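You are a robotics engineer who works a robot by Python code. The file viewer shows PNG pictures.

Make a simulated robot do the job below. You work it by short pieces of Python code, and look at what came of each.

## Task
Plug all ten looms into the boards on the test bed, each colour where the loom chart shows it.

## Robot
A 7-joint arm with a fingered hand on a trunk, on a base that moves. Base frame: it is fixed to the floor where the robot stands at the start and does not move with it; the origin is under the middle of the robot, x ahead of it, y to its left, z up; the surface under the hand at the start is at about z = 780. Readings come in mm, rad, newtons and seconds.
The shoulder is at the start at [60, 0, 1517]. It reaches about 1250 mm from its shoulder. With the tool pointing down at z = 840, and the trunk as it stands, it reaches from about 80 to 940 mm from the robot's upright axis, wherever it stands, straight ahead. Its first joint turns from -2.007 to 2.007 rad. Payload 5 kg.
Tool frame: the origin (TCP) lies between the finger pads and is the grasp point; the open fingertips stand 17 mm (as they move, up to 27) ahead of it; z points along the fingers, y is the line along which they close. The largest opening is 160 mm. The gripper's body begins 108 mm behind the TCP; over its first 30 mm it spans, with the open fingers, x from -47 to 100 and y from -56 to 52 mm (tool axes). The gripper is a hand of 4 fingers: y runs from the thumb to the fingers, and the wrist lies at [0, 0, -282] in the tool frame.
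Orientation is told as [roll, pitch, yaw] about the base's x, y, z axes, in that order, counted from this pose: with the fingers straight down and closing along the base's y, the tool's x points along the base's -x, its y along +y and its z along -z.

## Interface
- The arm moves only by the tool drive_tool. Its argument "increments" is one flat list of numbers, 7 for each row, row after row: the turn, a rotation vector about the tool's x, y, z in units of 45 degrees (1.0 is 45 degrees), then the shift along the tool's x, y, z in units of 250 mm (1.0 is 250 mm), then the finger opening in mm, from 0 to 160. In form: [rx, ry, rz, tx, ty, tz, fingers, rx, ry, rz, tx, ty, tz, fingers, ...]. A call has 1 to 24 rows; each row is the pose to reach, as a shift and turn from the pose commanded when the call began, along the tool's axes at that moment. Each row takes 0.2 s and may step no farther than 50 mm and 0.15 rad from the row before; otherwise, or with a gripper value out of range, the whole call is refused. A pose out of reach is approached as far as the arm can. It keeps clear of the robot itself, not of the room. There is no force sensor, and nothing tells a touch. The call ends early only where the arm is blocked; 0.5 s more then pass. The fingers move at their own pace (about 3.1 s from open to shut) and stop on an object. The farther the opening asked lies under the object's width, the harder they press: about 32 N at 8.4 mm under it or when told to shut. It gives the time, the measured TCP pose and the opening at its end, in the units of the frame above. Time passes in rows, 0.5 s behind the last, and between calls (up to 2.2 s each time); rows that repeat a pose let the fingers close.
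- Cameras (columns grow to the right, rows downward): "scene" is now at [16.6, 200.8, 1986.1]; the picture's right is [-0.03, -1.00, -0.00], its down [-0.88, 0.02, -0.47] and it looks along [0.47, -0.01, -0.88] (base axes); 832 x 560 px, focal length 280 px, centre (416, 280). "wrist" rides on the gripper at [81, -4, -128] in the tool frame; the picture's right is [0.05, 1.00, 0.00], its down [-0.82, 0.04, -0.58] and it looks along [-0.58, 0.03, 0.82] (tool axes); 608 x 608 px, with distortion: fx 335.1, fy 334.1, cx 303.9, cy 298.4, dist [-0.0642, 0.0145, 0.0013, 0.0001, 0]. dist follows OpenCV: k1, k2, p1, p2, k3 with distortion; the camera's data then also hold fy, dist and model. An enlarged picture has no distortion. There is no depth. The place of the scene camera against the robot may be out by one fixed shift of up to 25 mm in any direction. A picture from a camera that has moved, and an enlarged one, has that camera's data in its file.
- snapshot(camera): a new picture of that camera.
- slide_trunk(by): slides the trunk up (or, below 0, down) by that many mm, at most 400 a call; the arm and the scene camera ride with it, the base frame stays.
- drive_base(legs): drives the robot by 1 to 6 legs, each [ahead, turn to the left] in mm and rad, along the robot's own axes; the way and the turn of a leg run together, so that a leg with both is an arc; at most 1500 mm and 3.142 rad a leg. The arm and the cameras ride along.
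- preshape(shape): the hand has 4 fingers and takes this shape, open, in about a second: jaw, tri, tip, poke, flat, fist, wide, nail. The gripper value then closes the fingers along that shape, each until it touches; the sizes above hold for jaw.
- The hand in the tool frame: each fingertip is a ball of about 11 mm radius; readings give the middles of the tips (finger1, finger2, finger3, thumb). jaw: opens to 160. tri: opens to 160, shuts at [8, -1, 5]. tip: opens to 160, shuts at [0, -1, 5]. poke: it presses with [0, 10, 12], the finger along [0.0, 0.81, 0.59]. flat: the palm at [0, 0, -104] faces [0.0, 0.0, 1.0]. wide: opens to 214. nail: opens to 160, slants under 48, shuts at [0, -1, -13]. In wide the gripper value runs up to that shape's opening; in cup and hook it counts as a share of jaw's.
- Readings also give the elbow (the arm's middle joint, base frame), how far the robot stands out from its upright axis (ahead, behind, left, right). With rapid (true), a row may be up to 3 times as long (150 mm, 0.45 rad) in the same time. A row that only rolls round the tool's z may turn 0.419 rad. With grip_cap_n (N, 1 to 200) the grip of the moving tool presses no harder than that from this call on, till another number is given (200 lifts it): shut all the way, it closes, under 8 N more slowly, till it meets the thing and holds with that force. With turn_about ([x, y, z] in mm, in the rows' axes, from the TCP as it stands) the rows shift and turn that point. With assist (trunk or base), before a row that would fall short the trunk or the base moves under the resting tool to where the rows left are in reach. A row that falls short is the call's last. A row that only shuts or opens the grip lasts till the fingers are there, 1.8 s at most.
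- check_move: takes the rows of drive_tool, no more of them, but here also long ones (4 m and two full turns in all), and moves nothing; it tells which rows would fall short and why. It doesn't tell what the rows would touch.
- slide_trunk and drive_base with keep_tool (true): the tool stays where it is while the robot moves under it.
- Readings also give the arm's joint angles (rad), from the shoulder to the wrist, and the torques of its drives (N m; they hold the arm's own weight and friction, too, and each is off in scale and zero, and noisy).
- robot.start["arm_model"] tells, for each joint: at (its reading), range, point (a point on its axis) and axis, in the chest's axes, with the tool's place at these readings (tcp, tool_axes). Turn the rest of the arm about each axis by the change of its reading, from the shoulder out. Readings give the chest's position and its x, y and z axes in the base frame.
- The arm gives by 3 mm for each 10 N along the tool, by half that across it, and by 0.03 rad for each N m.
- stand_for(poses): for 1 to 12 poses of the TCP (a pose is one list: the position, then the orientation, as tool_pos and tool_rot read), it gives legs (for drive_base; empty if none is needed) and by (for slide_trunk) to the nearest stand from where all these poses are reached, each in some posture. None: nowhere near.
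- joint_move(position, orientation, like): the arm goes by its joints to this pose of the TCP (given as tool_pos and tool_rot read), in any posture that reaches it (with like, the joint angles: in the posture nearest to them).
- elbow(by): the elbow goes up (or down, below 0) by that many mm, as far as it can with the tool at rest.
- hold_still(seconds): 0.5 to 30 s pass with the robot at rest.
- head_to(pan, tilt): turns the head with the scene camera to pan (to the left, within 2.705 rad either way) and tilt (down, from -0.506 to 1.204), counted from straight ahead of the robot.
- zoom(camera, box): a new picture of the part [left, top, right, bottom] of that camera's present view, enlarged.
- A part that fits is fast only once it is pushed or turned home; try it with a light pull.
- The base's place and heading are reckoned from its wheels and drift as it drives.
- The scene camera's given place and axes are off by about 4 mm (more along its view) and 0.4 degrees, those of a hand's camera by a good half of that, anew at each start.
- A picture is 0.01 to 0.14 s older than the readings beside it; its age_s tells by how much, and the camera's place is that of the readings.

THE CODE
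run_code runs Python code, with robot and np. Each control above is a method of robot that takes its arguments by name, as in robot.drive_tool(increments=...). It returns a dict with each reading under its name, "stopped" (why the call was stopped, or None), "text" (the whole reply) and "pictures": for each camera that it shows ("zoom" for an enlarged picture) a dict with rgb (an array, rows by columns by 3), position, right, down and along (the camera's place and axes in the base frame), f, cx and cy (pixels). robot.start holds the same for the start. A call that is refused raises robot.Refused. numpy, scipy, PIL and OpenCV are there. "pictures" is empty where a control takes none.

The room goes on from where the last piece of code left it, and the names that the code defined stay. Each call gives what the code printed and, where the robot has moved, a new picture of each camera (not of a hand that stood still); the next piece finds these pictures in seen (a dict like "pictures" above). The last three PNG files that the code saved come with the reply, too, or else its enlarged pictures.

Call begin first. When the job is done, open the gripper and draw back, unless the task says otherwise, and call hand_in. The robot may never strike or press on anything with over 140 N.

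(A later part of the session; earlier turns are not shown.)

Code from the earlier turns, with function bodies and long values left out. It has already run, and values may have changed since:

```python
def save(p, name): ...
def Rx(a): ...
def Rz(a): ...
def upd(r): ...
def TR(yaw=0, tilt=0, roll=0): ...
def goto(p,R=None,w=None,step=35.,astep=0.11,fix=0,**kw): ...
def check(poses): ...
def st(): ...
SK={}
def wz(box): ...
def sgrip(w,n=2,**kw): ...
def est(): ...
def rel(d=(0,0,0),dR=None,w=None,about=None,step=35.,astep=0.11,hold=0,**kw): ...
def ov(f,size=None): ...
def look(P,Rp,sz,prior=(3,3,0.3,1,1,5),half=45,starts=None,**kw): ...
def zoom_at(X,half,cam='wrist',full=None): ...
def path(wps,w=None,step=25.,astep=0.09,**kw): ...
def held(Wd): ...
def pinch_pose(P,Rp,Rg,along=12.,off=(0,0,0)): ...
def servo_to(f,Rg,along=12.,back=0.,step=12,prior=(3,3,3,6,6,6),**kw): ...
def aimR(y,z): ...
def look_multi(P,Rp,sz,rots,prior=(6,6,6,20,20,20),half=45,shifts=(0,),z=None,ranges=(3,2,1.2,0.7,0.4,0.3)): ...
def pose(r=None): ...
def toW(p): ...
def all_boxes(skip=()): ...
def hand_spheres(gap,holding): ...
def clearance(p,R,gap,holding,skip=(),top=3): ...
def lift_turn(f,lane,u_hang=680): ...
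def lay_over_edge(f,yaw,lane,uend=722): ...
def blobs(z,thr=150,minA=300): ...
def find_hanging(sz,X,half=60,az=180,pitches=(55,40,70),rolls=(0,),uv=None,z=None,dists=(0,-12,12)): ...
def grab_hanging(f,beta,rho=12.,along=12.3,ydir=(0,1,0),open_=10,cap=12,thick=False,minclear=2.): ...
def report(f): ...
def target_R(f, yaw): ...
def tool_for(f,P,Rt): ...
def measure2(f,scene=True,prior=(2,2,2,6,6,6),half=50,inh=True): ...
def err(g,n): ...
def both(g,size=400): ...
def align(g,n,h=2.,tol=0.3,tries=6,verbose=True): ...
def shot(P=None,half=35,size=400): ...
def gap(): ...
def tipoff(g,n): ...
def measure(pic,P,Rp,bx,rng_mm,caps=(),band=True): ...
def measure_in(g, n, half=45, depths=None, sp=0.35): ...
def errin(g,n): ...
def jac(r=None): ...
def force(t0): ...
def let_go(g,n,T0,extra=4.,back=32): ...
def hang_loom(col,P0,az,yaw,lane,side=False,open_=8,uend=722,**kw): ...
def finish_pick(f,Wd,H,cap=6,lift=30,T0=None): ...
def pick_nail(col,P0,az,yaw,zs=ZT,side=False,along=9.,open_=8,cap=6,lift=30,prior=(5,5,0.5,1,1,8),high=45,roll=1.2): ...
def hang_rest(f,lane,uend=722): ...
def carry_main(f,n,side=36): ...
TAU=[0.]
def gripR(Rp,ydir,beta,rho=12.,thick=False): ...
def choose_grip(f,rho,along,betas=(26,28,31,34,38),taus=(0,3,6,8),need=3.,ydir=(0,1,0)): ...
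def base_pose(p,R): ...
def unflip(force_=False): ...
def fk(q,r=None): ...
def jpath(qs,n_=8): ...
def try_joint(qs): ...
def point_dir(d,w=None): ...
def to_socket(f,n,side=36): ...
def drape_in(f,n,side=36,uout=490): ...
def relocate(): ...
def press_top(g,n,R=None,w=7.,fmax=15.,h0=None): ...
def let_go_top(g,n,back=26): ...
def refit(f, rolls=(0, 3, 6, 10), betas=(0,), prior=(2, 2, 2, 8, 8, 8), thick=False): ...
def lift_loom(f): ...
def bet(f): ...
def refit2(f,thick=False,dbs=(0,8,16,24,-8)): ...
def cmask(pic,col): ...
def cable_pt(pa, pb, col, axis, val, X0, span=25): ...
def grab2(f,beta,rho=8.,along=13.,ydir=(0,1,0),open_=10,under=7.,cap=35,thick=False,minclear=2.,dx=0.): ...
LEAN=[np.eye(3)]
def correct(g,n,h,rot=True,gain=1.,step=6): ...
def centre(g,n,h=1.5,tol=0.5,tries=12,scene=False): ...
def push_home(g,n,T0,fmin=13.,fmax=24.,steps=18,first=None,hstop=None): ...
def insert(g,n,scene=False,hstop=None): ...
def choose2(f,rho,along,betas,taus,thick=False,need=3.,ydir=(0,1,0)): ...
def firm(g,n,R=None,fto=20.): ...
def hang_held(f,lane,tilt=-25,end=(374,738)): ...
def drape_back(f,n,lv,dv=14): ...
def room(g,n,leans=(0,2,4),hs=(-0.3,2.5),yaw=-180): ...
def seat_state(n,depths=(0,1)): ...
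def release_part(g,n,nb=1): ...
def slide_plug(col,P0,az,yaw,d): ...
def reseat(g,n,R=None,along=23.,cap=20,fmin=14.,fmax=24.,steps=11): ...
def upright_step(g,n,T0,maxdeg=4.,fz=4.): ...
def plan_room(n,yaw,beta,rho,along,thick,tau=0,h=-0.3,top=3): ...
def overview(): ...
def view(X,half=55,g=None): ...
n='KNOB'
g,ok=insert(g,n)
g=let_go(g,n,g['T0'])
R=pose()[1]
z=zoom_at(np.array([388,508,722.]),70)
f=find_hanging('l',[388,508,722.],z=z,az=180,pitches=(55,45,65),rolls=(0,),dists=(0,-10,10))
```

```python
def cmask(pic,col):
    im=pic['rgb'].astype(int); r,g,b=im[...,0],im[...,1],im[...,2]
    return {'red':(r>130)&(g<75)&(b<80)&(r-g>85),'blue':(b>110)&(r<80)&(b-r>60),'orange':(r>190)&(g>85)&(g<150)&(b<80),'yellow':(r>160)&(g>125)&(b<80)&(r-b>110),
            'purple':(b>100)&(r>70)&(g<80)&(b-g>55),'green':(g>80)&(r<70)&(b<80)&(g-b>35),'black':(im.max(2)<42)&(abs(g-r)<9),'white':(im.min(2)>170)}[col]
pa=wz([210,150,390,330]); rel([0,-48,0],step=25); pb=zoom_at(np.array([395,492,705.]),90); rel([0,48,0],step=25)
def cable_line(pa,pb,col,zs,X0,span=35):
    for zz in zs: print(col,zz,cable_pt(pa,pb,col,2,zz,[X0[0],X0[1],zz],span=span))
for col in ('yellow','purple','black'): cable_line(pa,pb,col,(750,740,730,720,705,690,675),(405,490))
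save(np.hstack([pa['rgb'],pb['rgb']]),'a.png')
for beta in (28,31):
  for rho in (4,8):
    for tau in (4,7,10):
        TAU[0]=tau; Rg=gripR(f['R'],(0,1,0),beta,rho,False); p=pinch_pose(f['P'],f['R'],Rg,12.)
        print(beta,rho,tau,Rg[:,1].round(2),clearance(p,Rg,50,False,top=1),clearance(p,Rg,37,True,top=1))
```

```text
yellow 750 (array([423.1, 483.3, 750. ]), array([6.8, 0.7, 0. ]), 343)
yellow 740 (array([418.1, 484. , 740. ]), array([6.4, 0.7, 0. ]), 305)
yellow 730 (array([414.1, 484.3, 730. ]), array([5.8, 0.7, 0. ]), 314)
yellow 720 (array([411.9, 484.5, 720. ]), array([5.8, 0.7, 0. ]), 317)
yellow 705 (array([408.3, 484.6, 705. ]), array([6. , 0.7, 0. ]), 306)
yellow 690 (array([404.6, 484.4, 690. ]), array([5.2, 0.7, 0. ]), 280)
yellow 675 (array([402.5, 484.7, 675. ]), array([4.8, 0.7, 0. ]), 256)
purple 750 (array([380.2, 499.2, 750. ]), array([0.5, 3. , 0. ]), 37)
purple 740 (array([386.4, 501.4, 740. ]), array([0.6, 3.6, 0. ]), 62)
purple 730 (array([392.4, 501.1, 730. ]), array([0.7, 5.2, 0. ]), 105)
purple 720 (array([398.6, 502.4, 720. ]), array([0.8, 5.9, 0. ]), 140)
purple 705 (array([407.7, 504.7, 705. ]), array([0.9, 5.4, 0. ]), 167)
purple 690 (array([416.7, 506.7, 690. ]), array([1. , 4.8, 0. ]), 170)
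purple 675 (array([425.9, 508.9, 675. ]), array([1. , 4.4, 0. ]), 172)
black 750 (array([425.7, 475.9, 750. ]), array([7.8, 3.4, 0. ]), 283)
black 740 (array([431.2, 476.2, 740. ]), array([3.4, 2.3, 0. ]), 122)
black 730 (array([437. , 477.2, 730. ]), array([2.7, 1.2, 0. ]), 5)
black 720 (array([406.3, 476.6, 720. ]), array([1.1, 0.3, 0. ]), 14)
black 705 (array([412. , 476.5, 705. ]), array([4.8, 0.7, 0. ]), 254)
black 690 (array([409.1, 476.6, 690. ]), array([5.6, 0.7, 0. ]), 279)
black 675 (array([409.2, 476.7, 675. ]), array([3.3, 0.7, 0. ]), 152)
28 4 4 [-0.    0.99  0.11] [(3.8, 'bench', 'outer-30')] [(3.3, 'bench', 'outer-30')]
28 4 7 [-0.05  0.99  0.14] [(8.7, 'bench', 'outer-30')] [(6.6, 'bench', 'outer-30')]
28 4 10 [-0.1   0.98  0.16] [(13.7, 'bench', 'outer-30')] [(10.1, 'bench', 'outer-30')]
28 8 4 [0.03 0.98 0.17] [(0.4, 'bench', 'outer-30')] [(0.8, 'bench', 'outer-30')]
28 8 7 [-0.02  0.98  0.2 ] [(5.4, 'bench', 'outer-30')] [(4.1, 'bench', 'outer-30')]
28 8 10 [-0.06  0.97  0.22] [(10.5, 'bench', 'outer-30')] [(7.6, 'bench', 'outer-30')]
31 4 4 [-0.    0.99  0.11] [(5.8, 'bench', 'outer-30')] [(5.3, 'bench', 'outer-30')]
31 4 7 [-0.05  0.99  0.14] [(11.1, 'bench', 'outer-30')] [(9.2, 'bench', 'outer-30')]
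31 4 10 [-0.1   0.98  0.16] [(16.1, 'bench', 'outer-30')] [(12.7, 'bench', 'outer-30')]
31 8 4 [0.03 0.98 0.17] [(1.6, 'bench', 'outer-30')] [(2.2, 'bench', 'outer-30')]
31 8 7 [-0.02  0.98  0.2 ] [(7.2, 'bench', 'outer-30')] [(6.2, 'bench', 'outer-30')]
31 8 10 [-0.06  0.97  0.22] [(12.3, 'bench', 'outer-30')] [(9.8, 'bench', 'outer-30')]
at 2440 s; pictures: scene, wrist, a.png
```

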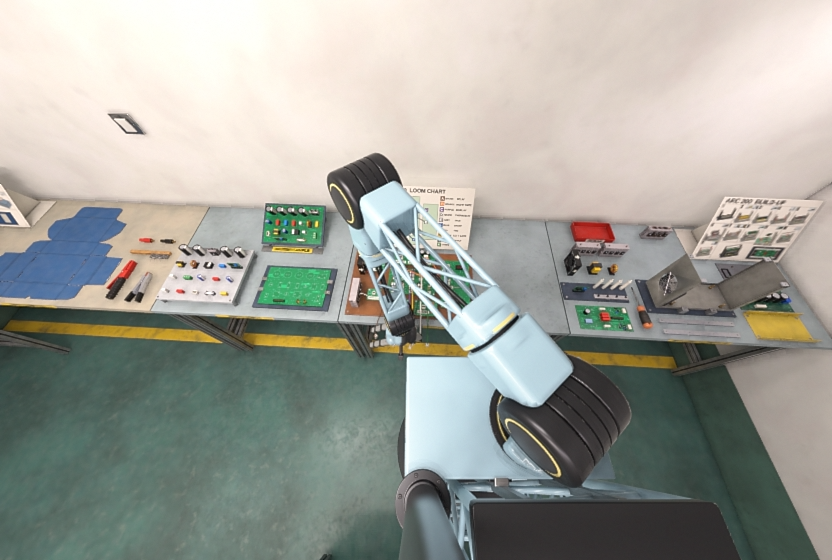

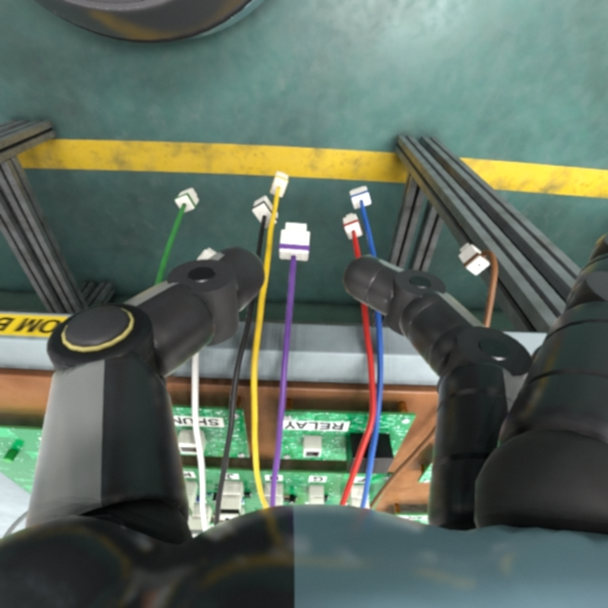

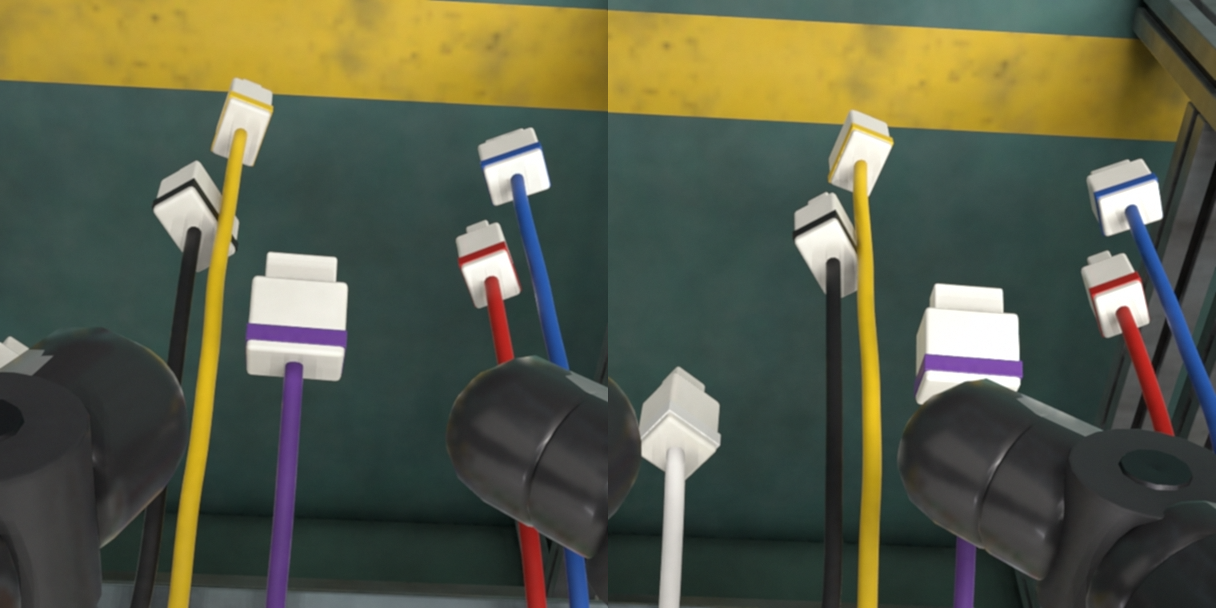

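```python
f=look(f['P'],f['R'],'l',prior=(4,4,4,6,6,6)); TAU[0]=6
f=grab2(f,28,rho=5.5,along=12.3,open_=8,under=7,cap=35,thick=False)
sgrip(0,3,grip_cap_n=32); f=refit2(f,False); report(f); print(gap(),bet(f)); TAU[0]=0
room(f,'DISP',leans=(0,),hs=(-0.3,))
save(both(f,500),'a.png'); st()
```

```text
clear [(5.9, 'bench', 'outer-30'), (26.0, 'beam', 'outer-30')]
 before Pt [ 5.74 -3.19 16.7 ] nose_t [ 0.468 -0.092  0.879] wid_t [-0.045  0.991  0.128] q 0.97
 in hand Pt [ 5.64 -1.01 15.73] nose_t [ 0.466 -0.054  0.883] wid_t [-0.035  0.996  0.08 ] q 1.00 | finger in plug [  0.9  18.4 -12.4] thumb [ -0.8 -20.  -12. ]
 beta 27.8 gap 38.4 [[29.8, 99.3, 2.4], [0.0, 18.1, 6.4], [-29.8, 100.4, 1.9], [1.0, -20.3, 4.2]]
 in hand Pt [ 5.6  -0.86 15.25] nose_t [ 0.465 -0.063  0.883] wid_t [-0.029  0.996  0.086] q 1.00 | finger in plug [  0.6  17.4 -12.1] thumb [ -1.  -19.6 -11.4]
37.0 27.8
0 -0.3 [(4.0, 'rightb', 'outer+30'), (7.6, 'disp', 'outer+30'), (15.8, 'bed', 'outer+30')]
t 2449.5 p [398.  505.8 728.8] z [-0.011  0.135 -0.991] y [-0.017  0.991  0.136] w 16.9 q [-0.396, 1.494, 0.131, 1.923, 0.009, -0.326, -1.136] trunk 170.0
at 2450 s; pictures: scene, wrist, a.png
```

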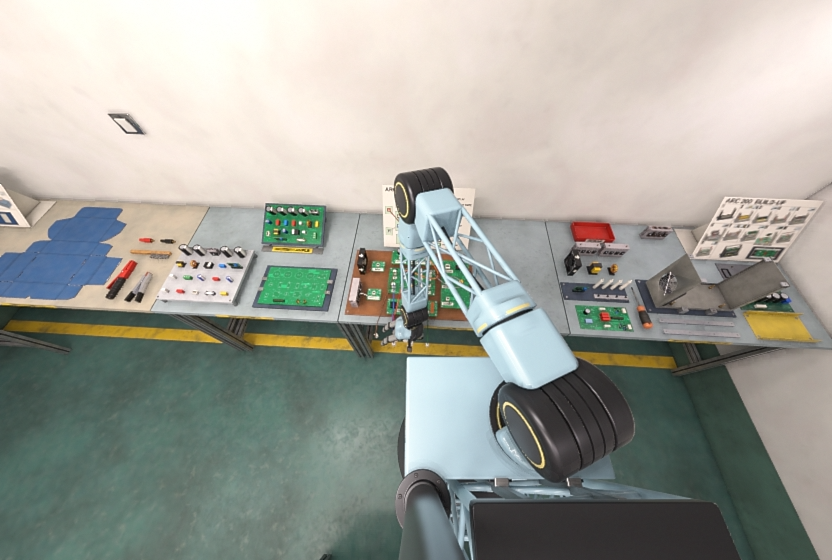

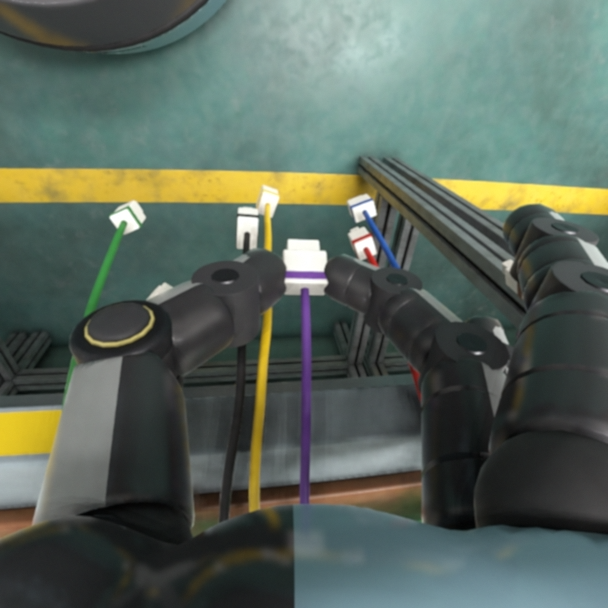

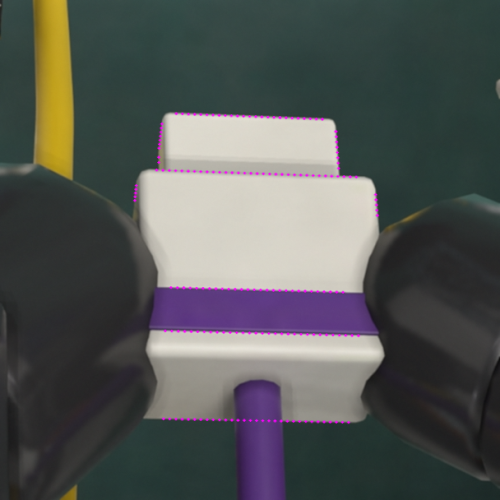

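```python
R=pose()[1]
path([([384,504,755],R),([382,500,820],R),([420,490,895],TR(0,8,5)),([510,475,970],TR(0,12,3))],step=14); held(18)
f=refit2(f,False); report(f); print(gap(),bet(f))
path([([590,480,1012],TR(-45,12,3)),([655,490,1030],TR(-100,8,3))],step=14,astep=0.08); held(18)
f=refit2(f,False); report(f); print(gap(),bet(f))
view([650,450,930],55,f); st()
```

```text
in hand Pt [ 5.6  -0.66 15.15] nose_t [ 0.462 -0.035  0.886] wid_t [0.    0.999 0.04 ] q 0.96 | finger in plug [ -0.3  17.6 -11.5] thumb [ -0.1 -19.5 -11.9]
37.0 27.5
 in hand Pt [ 5.62 -0.91 15.29] nose_t [ 0.471 -0.054  0.88 ] wid_t [-0.017  0.997  0.07 ] q 0.99 | finger in plug [  0.4  17.6 -12. ] thumb [ -0.5 -19.4 -11.7]
37.0 28.2
t 2460.2 p [ 652.7  492.2 1029.3] z [ 0.078  0.135 -0.988] y [ 0.983 -0.174  0.053] w 16.9 q [-0.405, 0.937, -0.11, 1.873, 0.724, 0.276, -0.12] trunk 170.0
at 2460 s; pictures: scene, wrist, a.png
```

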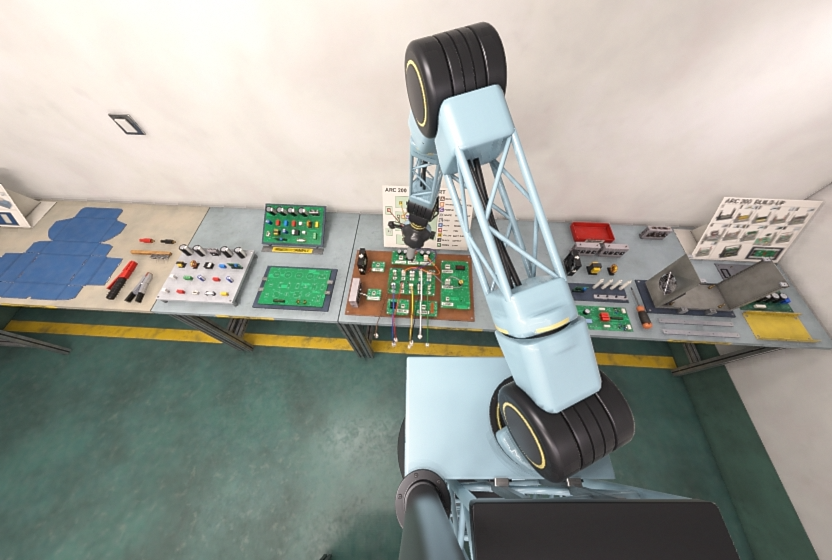

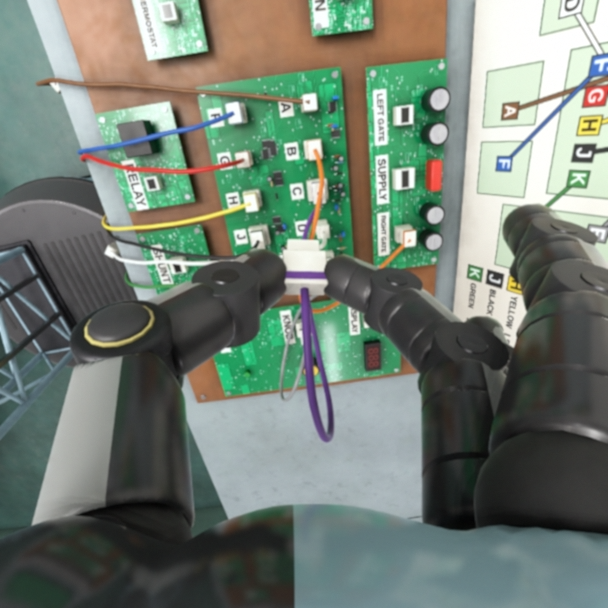

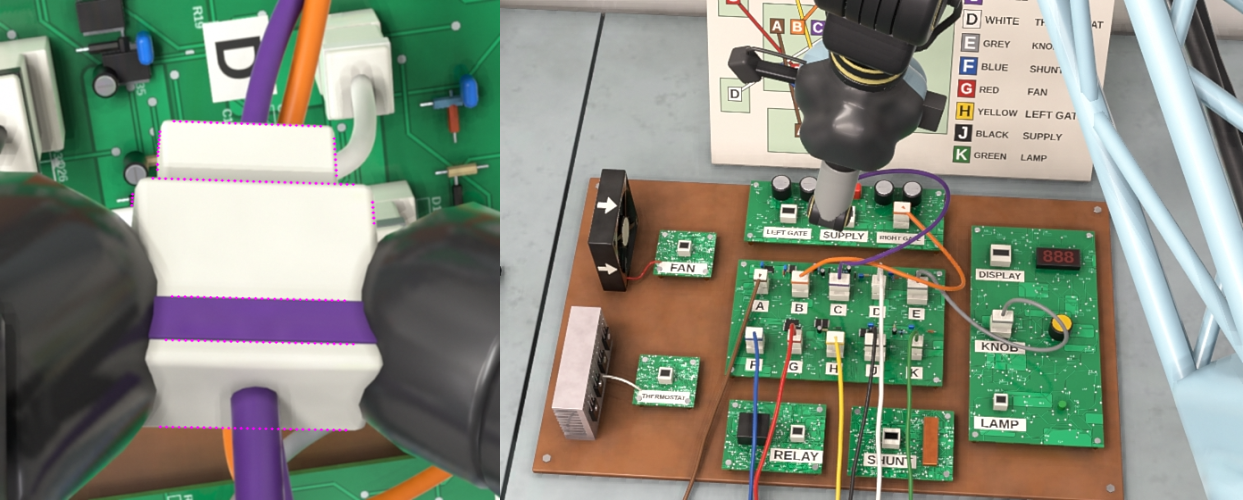

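```python
n='DISP'; X=SK[n]; Rt,Rp=target_R(f,-180); LEAN[0]=Rx(-1.5)
path([([710,435,1015],TR(-145,0,3)),([742,355,965],TR(-180,-15,5))],step=14,astep=0.08); held(18)
upd(robot.slide_trunk(by=-65,keep_tool=True))
print(check([(tool_for(f,X+[0,0,40],Rt),Rt),(tool_for(f,X+[0,0,-8],Rt),Rt)])[:100])
goto(tool_for(f,X+[2,-3,80],Rt),Rt,step=12,astep=0.06); goto(tool_for(f,X+[0,0,42],Rt),Rt,step=10,fix=1); held(18)
g=measure2(f,False); print(err(g,n),bet(g)); report(g); room(g,n,leans=(0,1.5),hs=(-0.3,))
view([700,400,880],50,g); st()
```

```text
every row is in reach
fingertips at the last pose, as now bent (base frame): [[795.0, 103.0, 809.0],
tip off [ 0.87  0.82 36.16] lean(u,v) 0.4 0.9 yaw -0.7 q 0.94 loc (112, np.float64(0.07)) 28.2
 in hand Pt [ 6.   -0.82 14.74] nose_t [ 0.472 -0.066  0.879] wid_t [-0.021  0.996  0.086] q 0.94 | finger in plug [ -0.   17.4 -11.9] thumb [ -1.3 -19.6 -11.1]
0 -0.3 [(3.8, 'rightb', 'outer+30'), (6.5, 'disp', 'outer+30'), (15.6, 'bed', 'outer+30')]
1.5 -0.3 [(6.3, 'rightb', 'outer+30'), (7.5, 'disp', 'outer+30'), (18.1, 'bed', 'outer+30')]
t 2470.3 p [735.7 329.5 872.5] z [-0.462 -0.065 -0.884] y [ 0.048 -0.998  0.049] w 16.9 q [-0.429, 1.487, -0.679, 1.094, 0.744, 1.307, 1.304] trunk 235.0
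at 2470 s; pictures: scene, wrist, a.png
```

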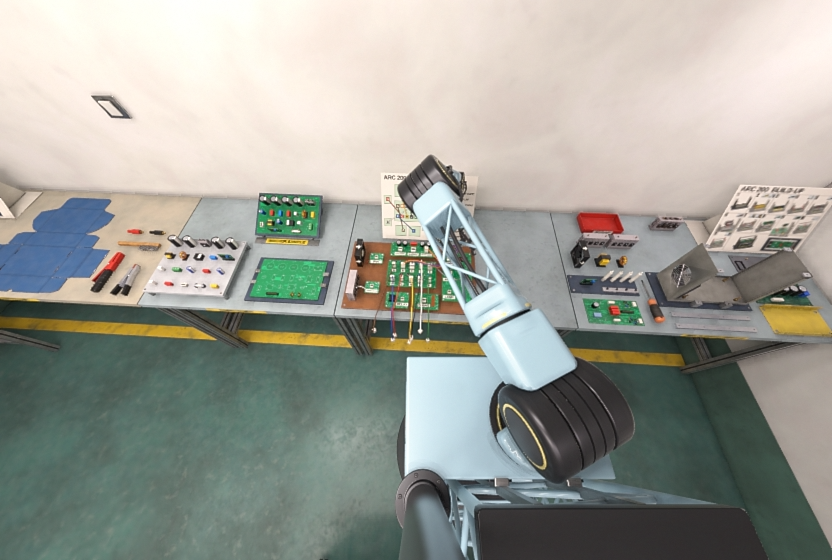

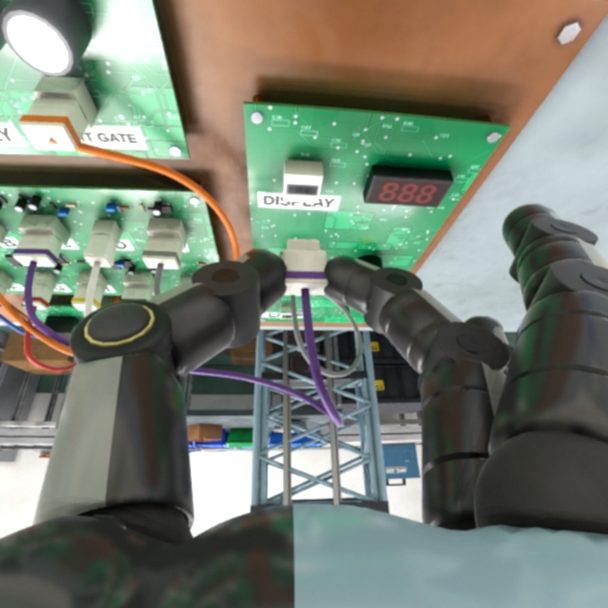

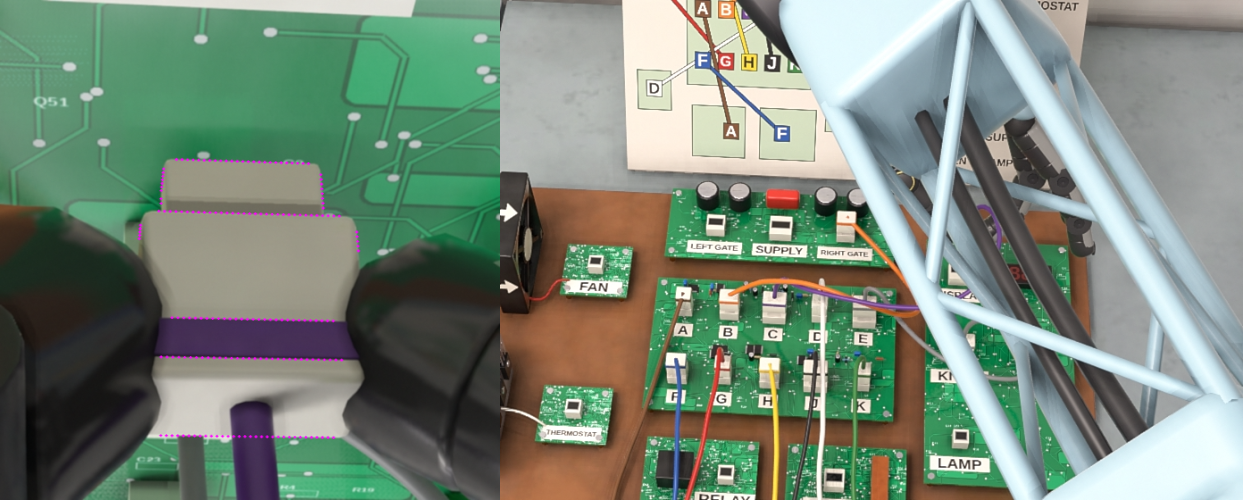

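```python
LEAN[0]=Rx(-1.0)
g,ok=insert(g,n); print(ok); save(ov(g,600),'a.png'); LEAN[0]=np.eye(3)
```

```text
tip off [-0.29 -0.38  0.98] lean(u,v) -0.0 -1.4 yaw 0.2 q 0.99 loc (103, np.float64(0.06))
   h 7.51 lean -0.8 -2.2 q 0.99 Pt [ 5.6 -0.7 15.2] gap 37.0 F [-0.5  0.5  1.1] (12.5, 'disp', 'outer+30')
   h 6.25 lean -1.6 -1.7 q 0.99 Pt [ 5.4 -0.7 15.1] gap 37.0 F [-0.4  0.4  3.1] (11.8, 'disp', 'outer+30')
   h 5.10 lean -0.6 -1.0 q 0.99 Pt [ 5.5 -0.7 14.8] gap 36.9 F [-0.   1.   5.6] (10.8, 'disp', 'outer+30')
   h 4.05 lean -0.3 -0.9 q 1.00 Pt [ 5.5 -0.5 14.5] gap 36.9 F [0.5 0.3 8.1] (9.8, 'disp', 'outer+30')
   h 2.51 lean 0.3 -1.5 q 0.96 Pt [ 5.8 -0.5 14.4] gap 37.3 F [ 0.5 -0.2  7.6] (8.4, 'rightb', 'outer+30')
   h -0.17 lean 0.2 -1.9 q 1.00 Pt [ 5.7 -0.4 14.5] gap 37.3 F [ 1.2 -0.4  6.7] (5.8, 'rightb', 'outer+30')
   h -0.26 lean -0.7 -2.0 q 1.00 Pt [ 5.4 -0.4 14.5] gap 37.3 F [-0.5 -0.1 10.7] (5.6, 'rightb', 'outer+30')
   h -0.44 lean -1.3 -0.9 q 1.00 Pt [ 5.1 -0.3 14.3] gap 35.1 F [-1.7 -0.1 15.7] (5.0, 'rightb', 'outer+30')
True
at 2478 s; pictures: scene, wrist, a.png
```

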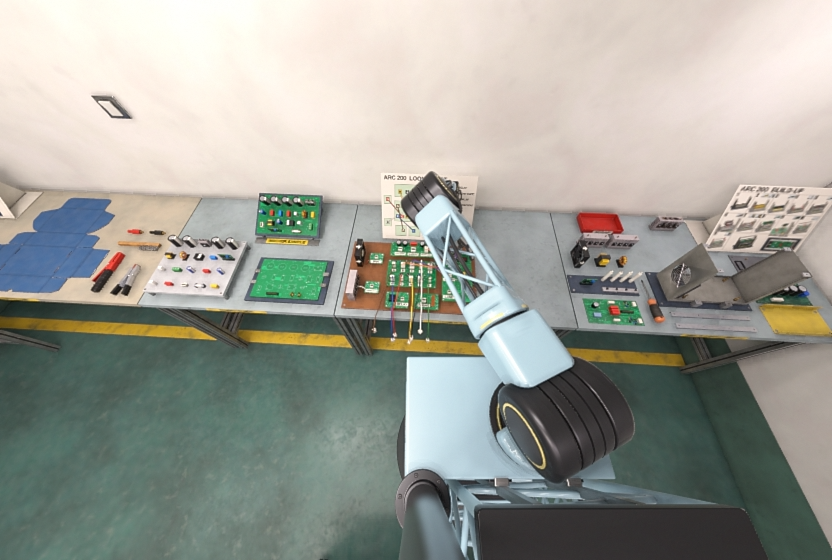

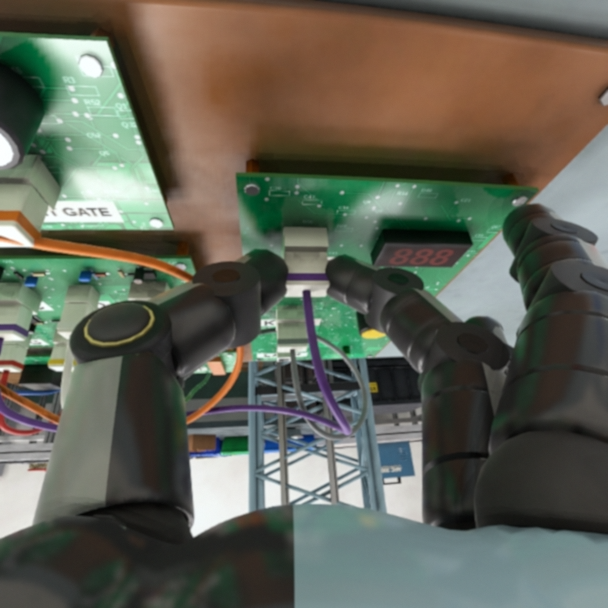

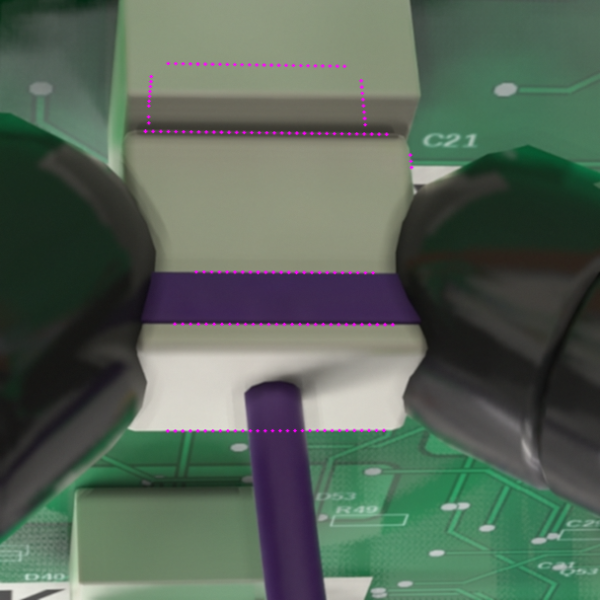

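```python
g=let_go(g,n,g['T0'])
R=pose()[1]; print(clearance(*pose(),gap(),False,top=2)); rel(-R[:,2]*30+[0,0,30],step=12); rel([0,-10,100],step=22)
goto([680,250,1060],TR(-170,-5),step=25); upd(robot.slide_trunk(by=65,keep_tool=True))
goto([600,170,1070],TR(-90,0),step=30); goto([480,120,1000],TR(0,0),step=30)
zo=overview(); st()
```

```text
open gap 42.7 off-centre 0.1 h -0.33
   DISP final: h -0.34 lean -0.1 -0.4 q 0.91
[(15.6, 'pDISP', 'thumb'), (21.7, 'chart', 'cam')]
t 2499.0 p [ 479.4  120.9 1000.1] z [-0.001  0.007 -1.   ] y [-0.005  1.     0.007] w 23.7 q [0.293, 0.906, -0.01, 2.29, -0.25, -0.054, -1.567] trunk 164.0
at 2499 s; pictures: scene, wrist, a.png
```

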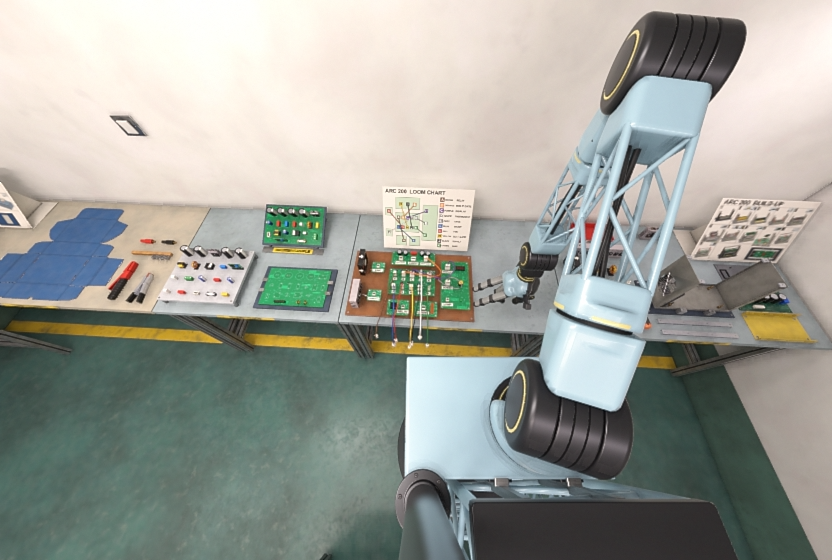

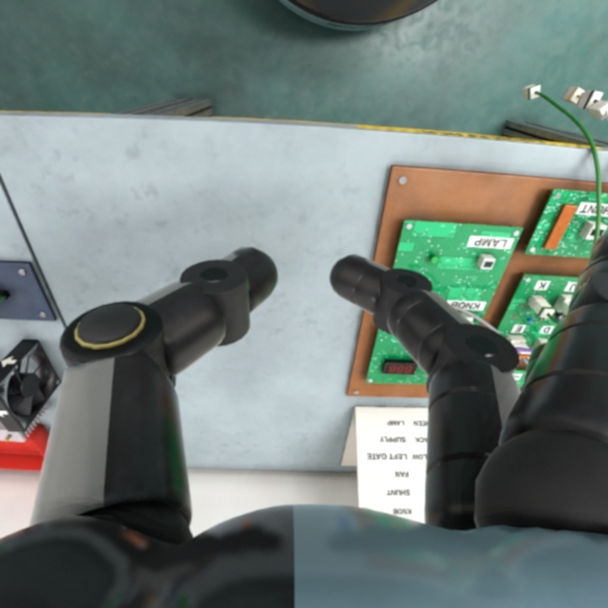

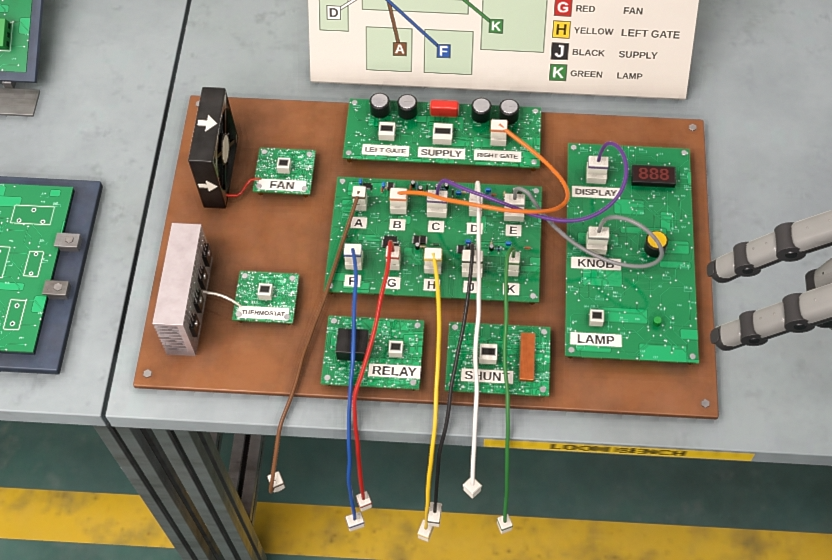

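```python
goto([390,330,960],TR(0,-8),w=30,step=30); upd(robot.elbow(by=300)); goto([355,402,850],TR(0,-10),step=25); goto([355,402,745],TR(0,-12),step=20)
z=zoom_at(np.array([398,405,645.]),55); save(z,'b.png'); print([(b[0].round(0),b[1]) for b in blobs(z)]); st()
```

```text
[(array([323., 330.]), array([  267,   238,   112,   178, 15057], dtype=int32))]
t 2506.1 p [355.3 400.8 747.3] z [ 0.21  -0.002 -0.978] y [-0.001  1.    -0.002] w 29.2 q [-0.387, 1.552, 0.12, 2.143, 0.304, -0.771, -1.375] trunk 164.0
at 2506 s; pictures: scene, wrist, b.png
```

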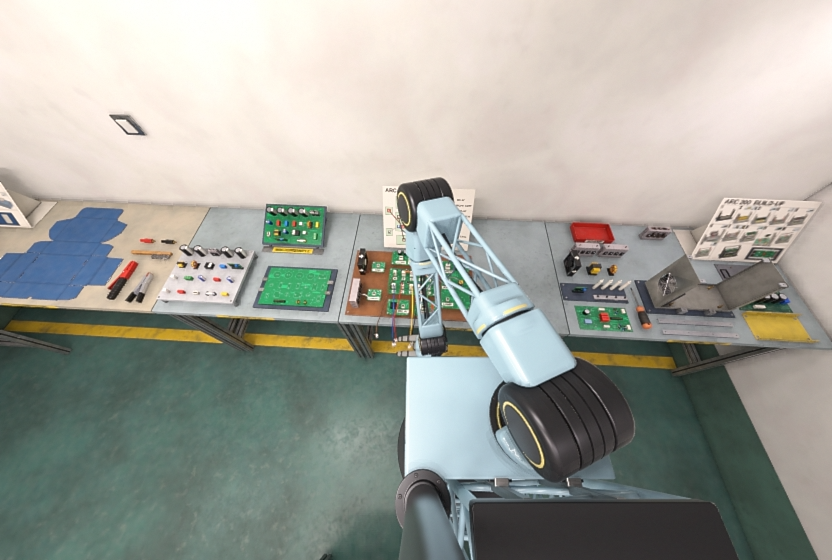

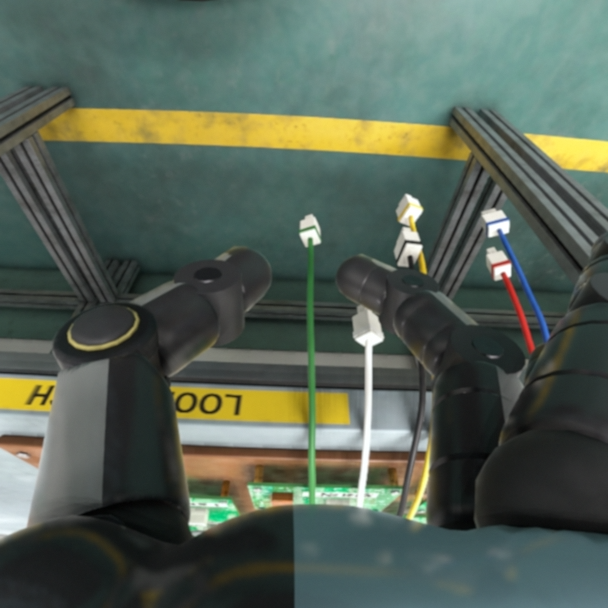

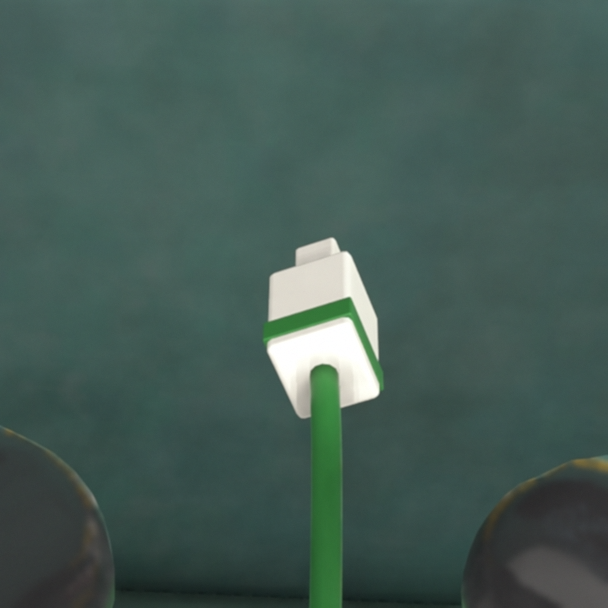

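```python
fs=[find_hanging('s',[398,405,645.],z=z,uv=(323,330),pitches=(88,78),rolls=(ro,),dists=(0,-12,12)) for ro in (70,-70,20,-20)]
f=max(fs,key=lambda h:h['q']); save(ov(f,500),'a.png')
for yaw in (90,-90):
    for beta in (10,20):
        p,Rg,c,c2=plan_room('LAMP',yaw,beta,6,13,True); print(yaw,beta,c,c2)
p,Rg,c,c2=plan_room('LAMP',90,15,6,13,True)
print(check([([400,400,900],TR(20)),([500,350,980],TR(60)),(p+[0,0,60],Rg),(p,Rg),(p,Rz(8)@Rg)]))
print([ (j['range'],j['at']) for j in robot.start['arm_model']['joints']] if 'joints' in robot.start['arm_model'] else robot.start['arm_model'])
```

```text
hanging [398.9 407.1 638.7] nose [-0.01  0.   -1.  ] pitch 89.2 az 170.0 | wid [ 0.91  0.4  -0.01] 0.96
 hanging [408.  406.8 624.9] nose [-0.09 -0.03 -1.  ] pitch 84.5 az -158.6 | wid [-0.94  0.32  0.07] 0.28
 hanging [406.3 407.5 627. ] nose [-0.15  0.02 -0.99] pitch 81.4 az 172.4 | wid [ 0.33  0.94 -0.03] 0.25
 hanging [408.7 407.5 622.9] nose [-0.07  0.01 -1.  ] pitch 85.8 az 176.1 | wid [-0.4   0.92  0.03] 0.77
90 10 [(11.7, 'rightb', 'thumb'), (23.5, 'bed', 'thumb'), (30.5, 'pKNOB', 'thumb2')] [(11.0, 'rightb', 'thumb')]
90 20 [(11.7, 'rightb', 'thumb'), (23.5, 'bed', 'thumb'), (29.6, 'pKNOB', 'thumb2')] [(11.0, 'rightb', 'thumb')]
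-90 10 [(8.5, 'pKNOB', 'outer+30'), (11.7, 'rightb', 'thumb'), (15.3, 'sKNOB', 'outer+30')] [(11.0, 'rightb', 'thumb')]
-90 20 [(7.5, 'pKNOB', 'outer+30'), (11.1, 'sKNOB', 'outer+30'), (11.7, 'rightb', 'thumb')] [(11.0, 'rightb', 'thumb')]
every row is in reach
fingertips at the last pose, as now bent (base frame): [[487.0, 196.0, 848.0], [586.0, 227.0, 827.0], [490.0, 253.0, 865.0], [638.0, 225.0, 823.0]]
{'at': [0.96412, 0.81681, 0.15394, 2.06944, -0.41068, 0.28379, -2.03331], 'range': [[-1.95477, 1.95477], [-0.31416, 2.70526], [-2.56563, 2.56563], [0.03491, 2.56563], [-2.86234, 2.86234], [-2.00713, 2.00713], [-3.00197, 3.00197]], 'point': [[59.9, 0.2, -99.9], [59.9, 0.2, 0.1], [122.2, -89.5, 102.6], [289.5, -319.0, 310.7], [352.8, -369.8, 180.3], [431.3, -409.0, -120.5], [431.3, -409.0, -190.5]], 'axis': [[0.0001, -0.0001, -1.0], [0.8215, 0.5702, 0.0], [0.4156, -0.5988, 0.6846], [0.752, 0.6496, 0.1117], [0.2506, -0.1251, -0.96], [0.4461, 0.895, -0.0001], [0.0, -0.0002, -1.0]], 'slides': [False, False, False, False, False, False, False], 'tcp': [431.3, -409.0, -402.3], 'tool_axes': [[-1.0, -0.0001, 0.0], [-0.0001, 1.0, -0.0002], [0.0, -0.0002, -1.0]]}
at 2506 s; pictures: scene, wrist, a.png
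```

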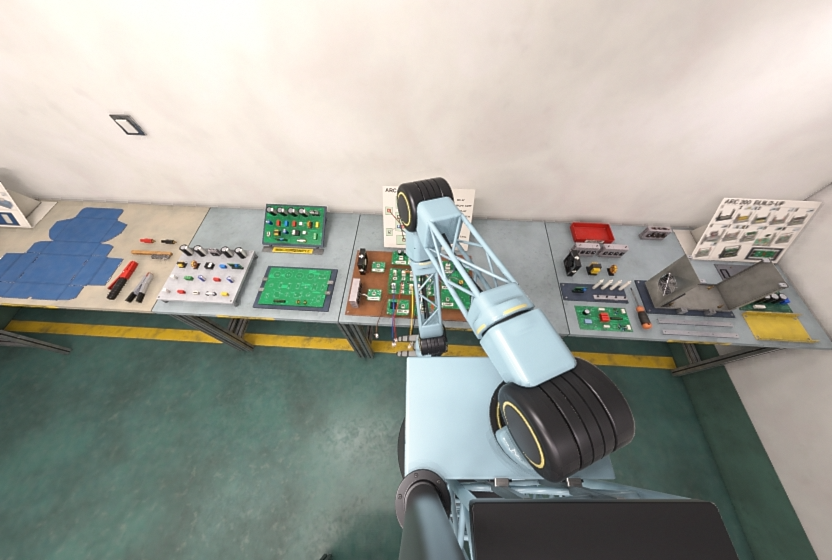

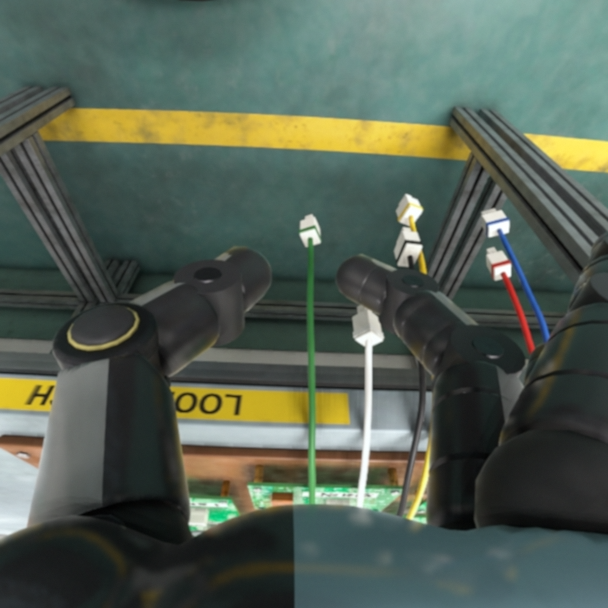

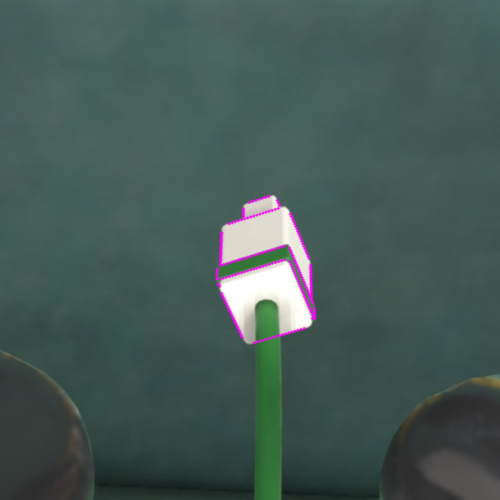

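```python
beta=choose2(f,7,13,(18,15,22),(0,-5),thick=True,need=5.)
Rg=gripR(f['R'],(0,1,0),beta,7,True); p=pinch_pose(f['P'],f['R'],Rg,13); print(check([(p-Rg[:,2]*45,Rg),(p,Rg)])[:200])
f=grab2(f,beta,rho=7,along=13,open_=10,under=6,cap=16,thick=True)
save(both(f,500),'a.png'); st()
```

```text
beta 18 tau 0 clear 13.5 y [-0.4   0.91  0.13]
every row is in reach
fingertips at the last pose, as now bent (base frame): [[401.0, 443.0, 676.0], [458.0, 357.0, 653.0], [457.0, 455.0, 695.0], [470.0, 307.0, 648.0]]
 clear [(13.5, 'bench', 'palm'), (36.2, 'beam', 'palm')]
 before Pt [ 4.74 -4.46 17.46] nose_t [ 0.309 -0.122  0.943] wid_t [-0.951 -0.006  0.31 ] q 0.97
 in hand Pt [ 6.32 -1.84 15.84] nose_t [ 0.408 -0.074  0.91 ] wid_t [-0.913 -0.032  0.407] q 0.94 | finger in plug [ 14.2   1.2 -12.8] thumb [-16.3   1.4 -12.3]
 beta 24.2 gap 30.4 [[30.1, 93.7, 3.7], [-0.1, 13.2, 6.3], [-30.4, 97.2, 3.9], [0.4, -17.2, 3.3]]
t 2512.7 p [397.9 407.8 657.9] z [ 0.239  0.234 -0.942] y [-0.409  0.904  0.121] w 9.5 q [-0.314, 1.731, 0.017, 1.918, -0.157, -0.829, -1.482] trunk 164.0
at 2513 s; pictures: scene, wrist, a.png
```

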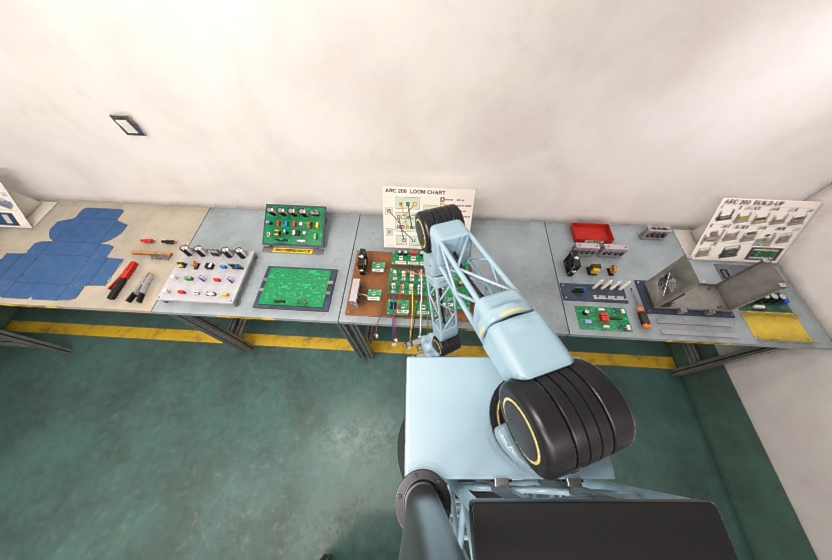

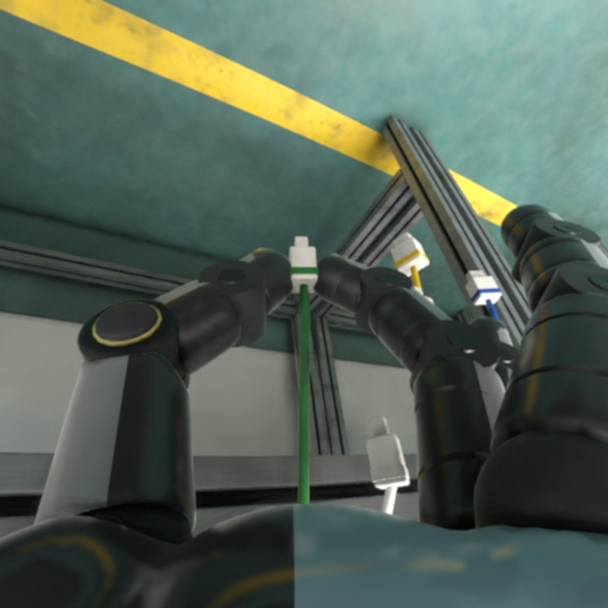

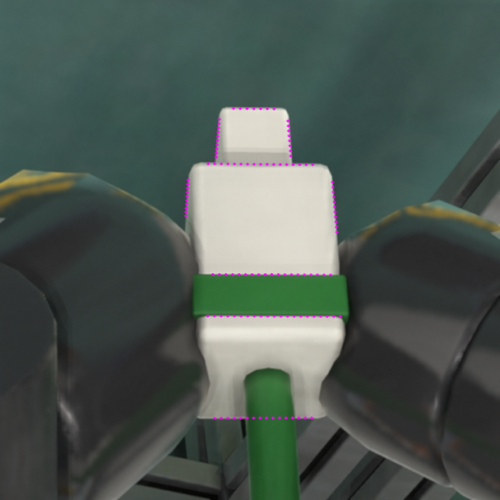

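```python
R=pose()[1]
path([([380,398,700],R),([372,385,790],TR(24,-8,5)),([410,340,870],TR(35,0,5))],step=14); held(12)
f=refit2(f,True); report(f); print(gap(),bet(f))
path([([480,270,925],TR(65,0,5))],step=14,astep=0.08); held(12)
f=refit2(f,True); report(f); print(gap(),bet(f))
view([560,370,860],55,f); st()
```

```text
in hand Pt [ 6.29 -1.75 16.17] nose_t [ 0.414 -0.072  0.907] wid_t [-0.91  -0.032  0.413] q 0.94 | finger in plug [ 14.1   1.  -13.1] thumb [-16.3   1.2 -12.6]
30.3 24.5
 in hand Pt [ 6.65 -1.72 15.68] nose_t [ 0.418 -0.087  0.904] wid_t [-0.908 -0.038  0.417] q 0.98 | finger in plug [ 13.9   1.4 -13. ] thumb [-15.6   1.7 -12.2]
29.5 24.8
t 2519.4 p [479.6 270.9 926.7] z [-0.079  0.035 -0.996] y [-0.906  0.414  0.087] w 9.2 q [-0.017, 1.079, 0.0, 2.182, -0.819, -0.061, -1.82] trunk 164.0
at 2519 s; pictures: scene, wrist, a.png
```

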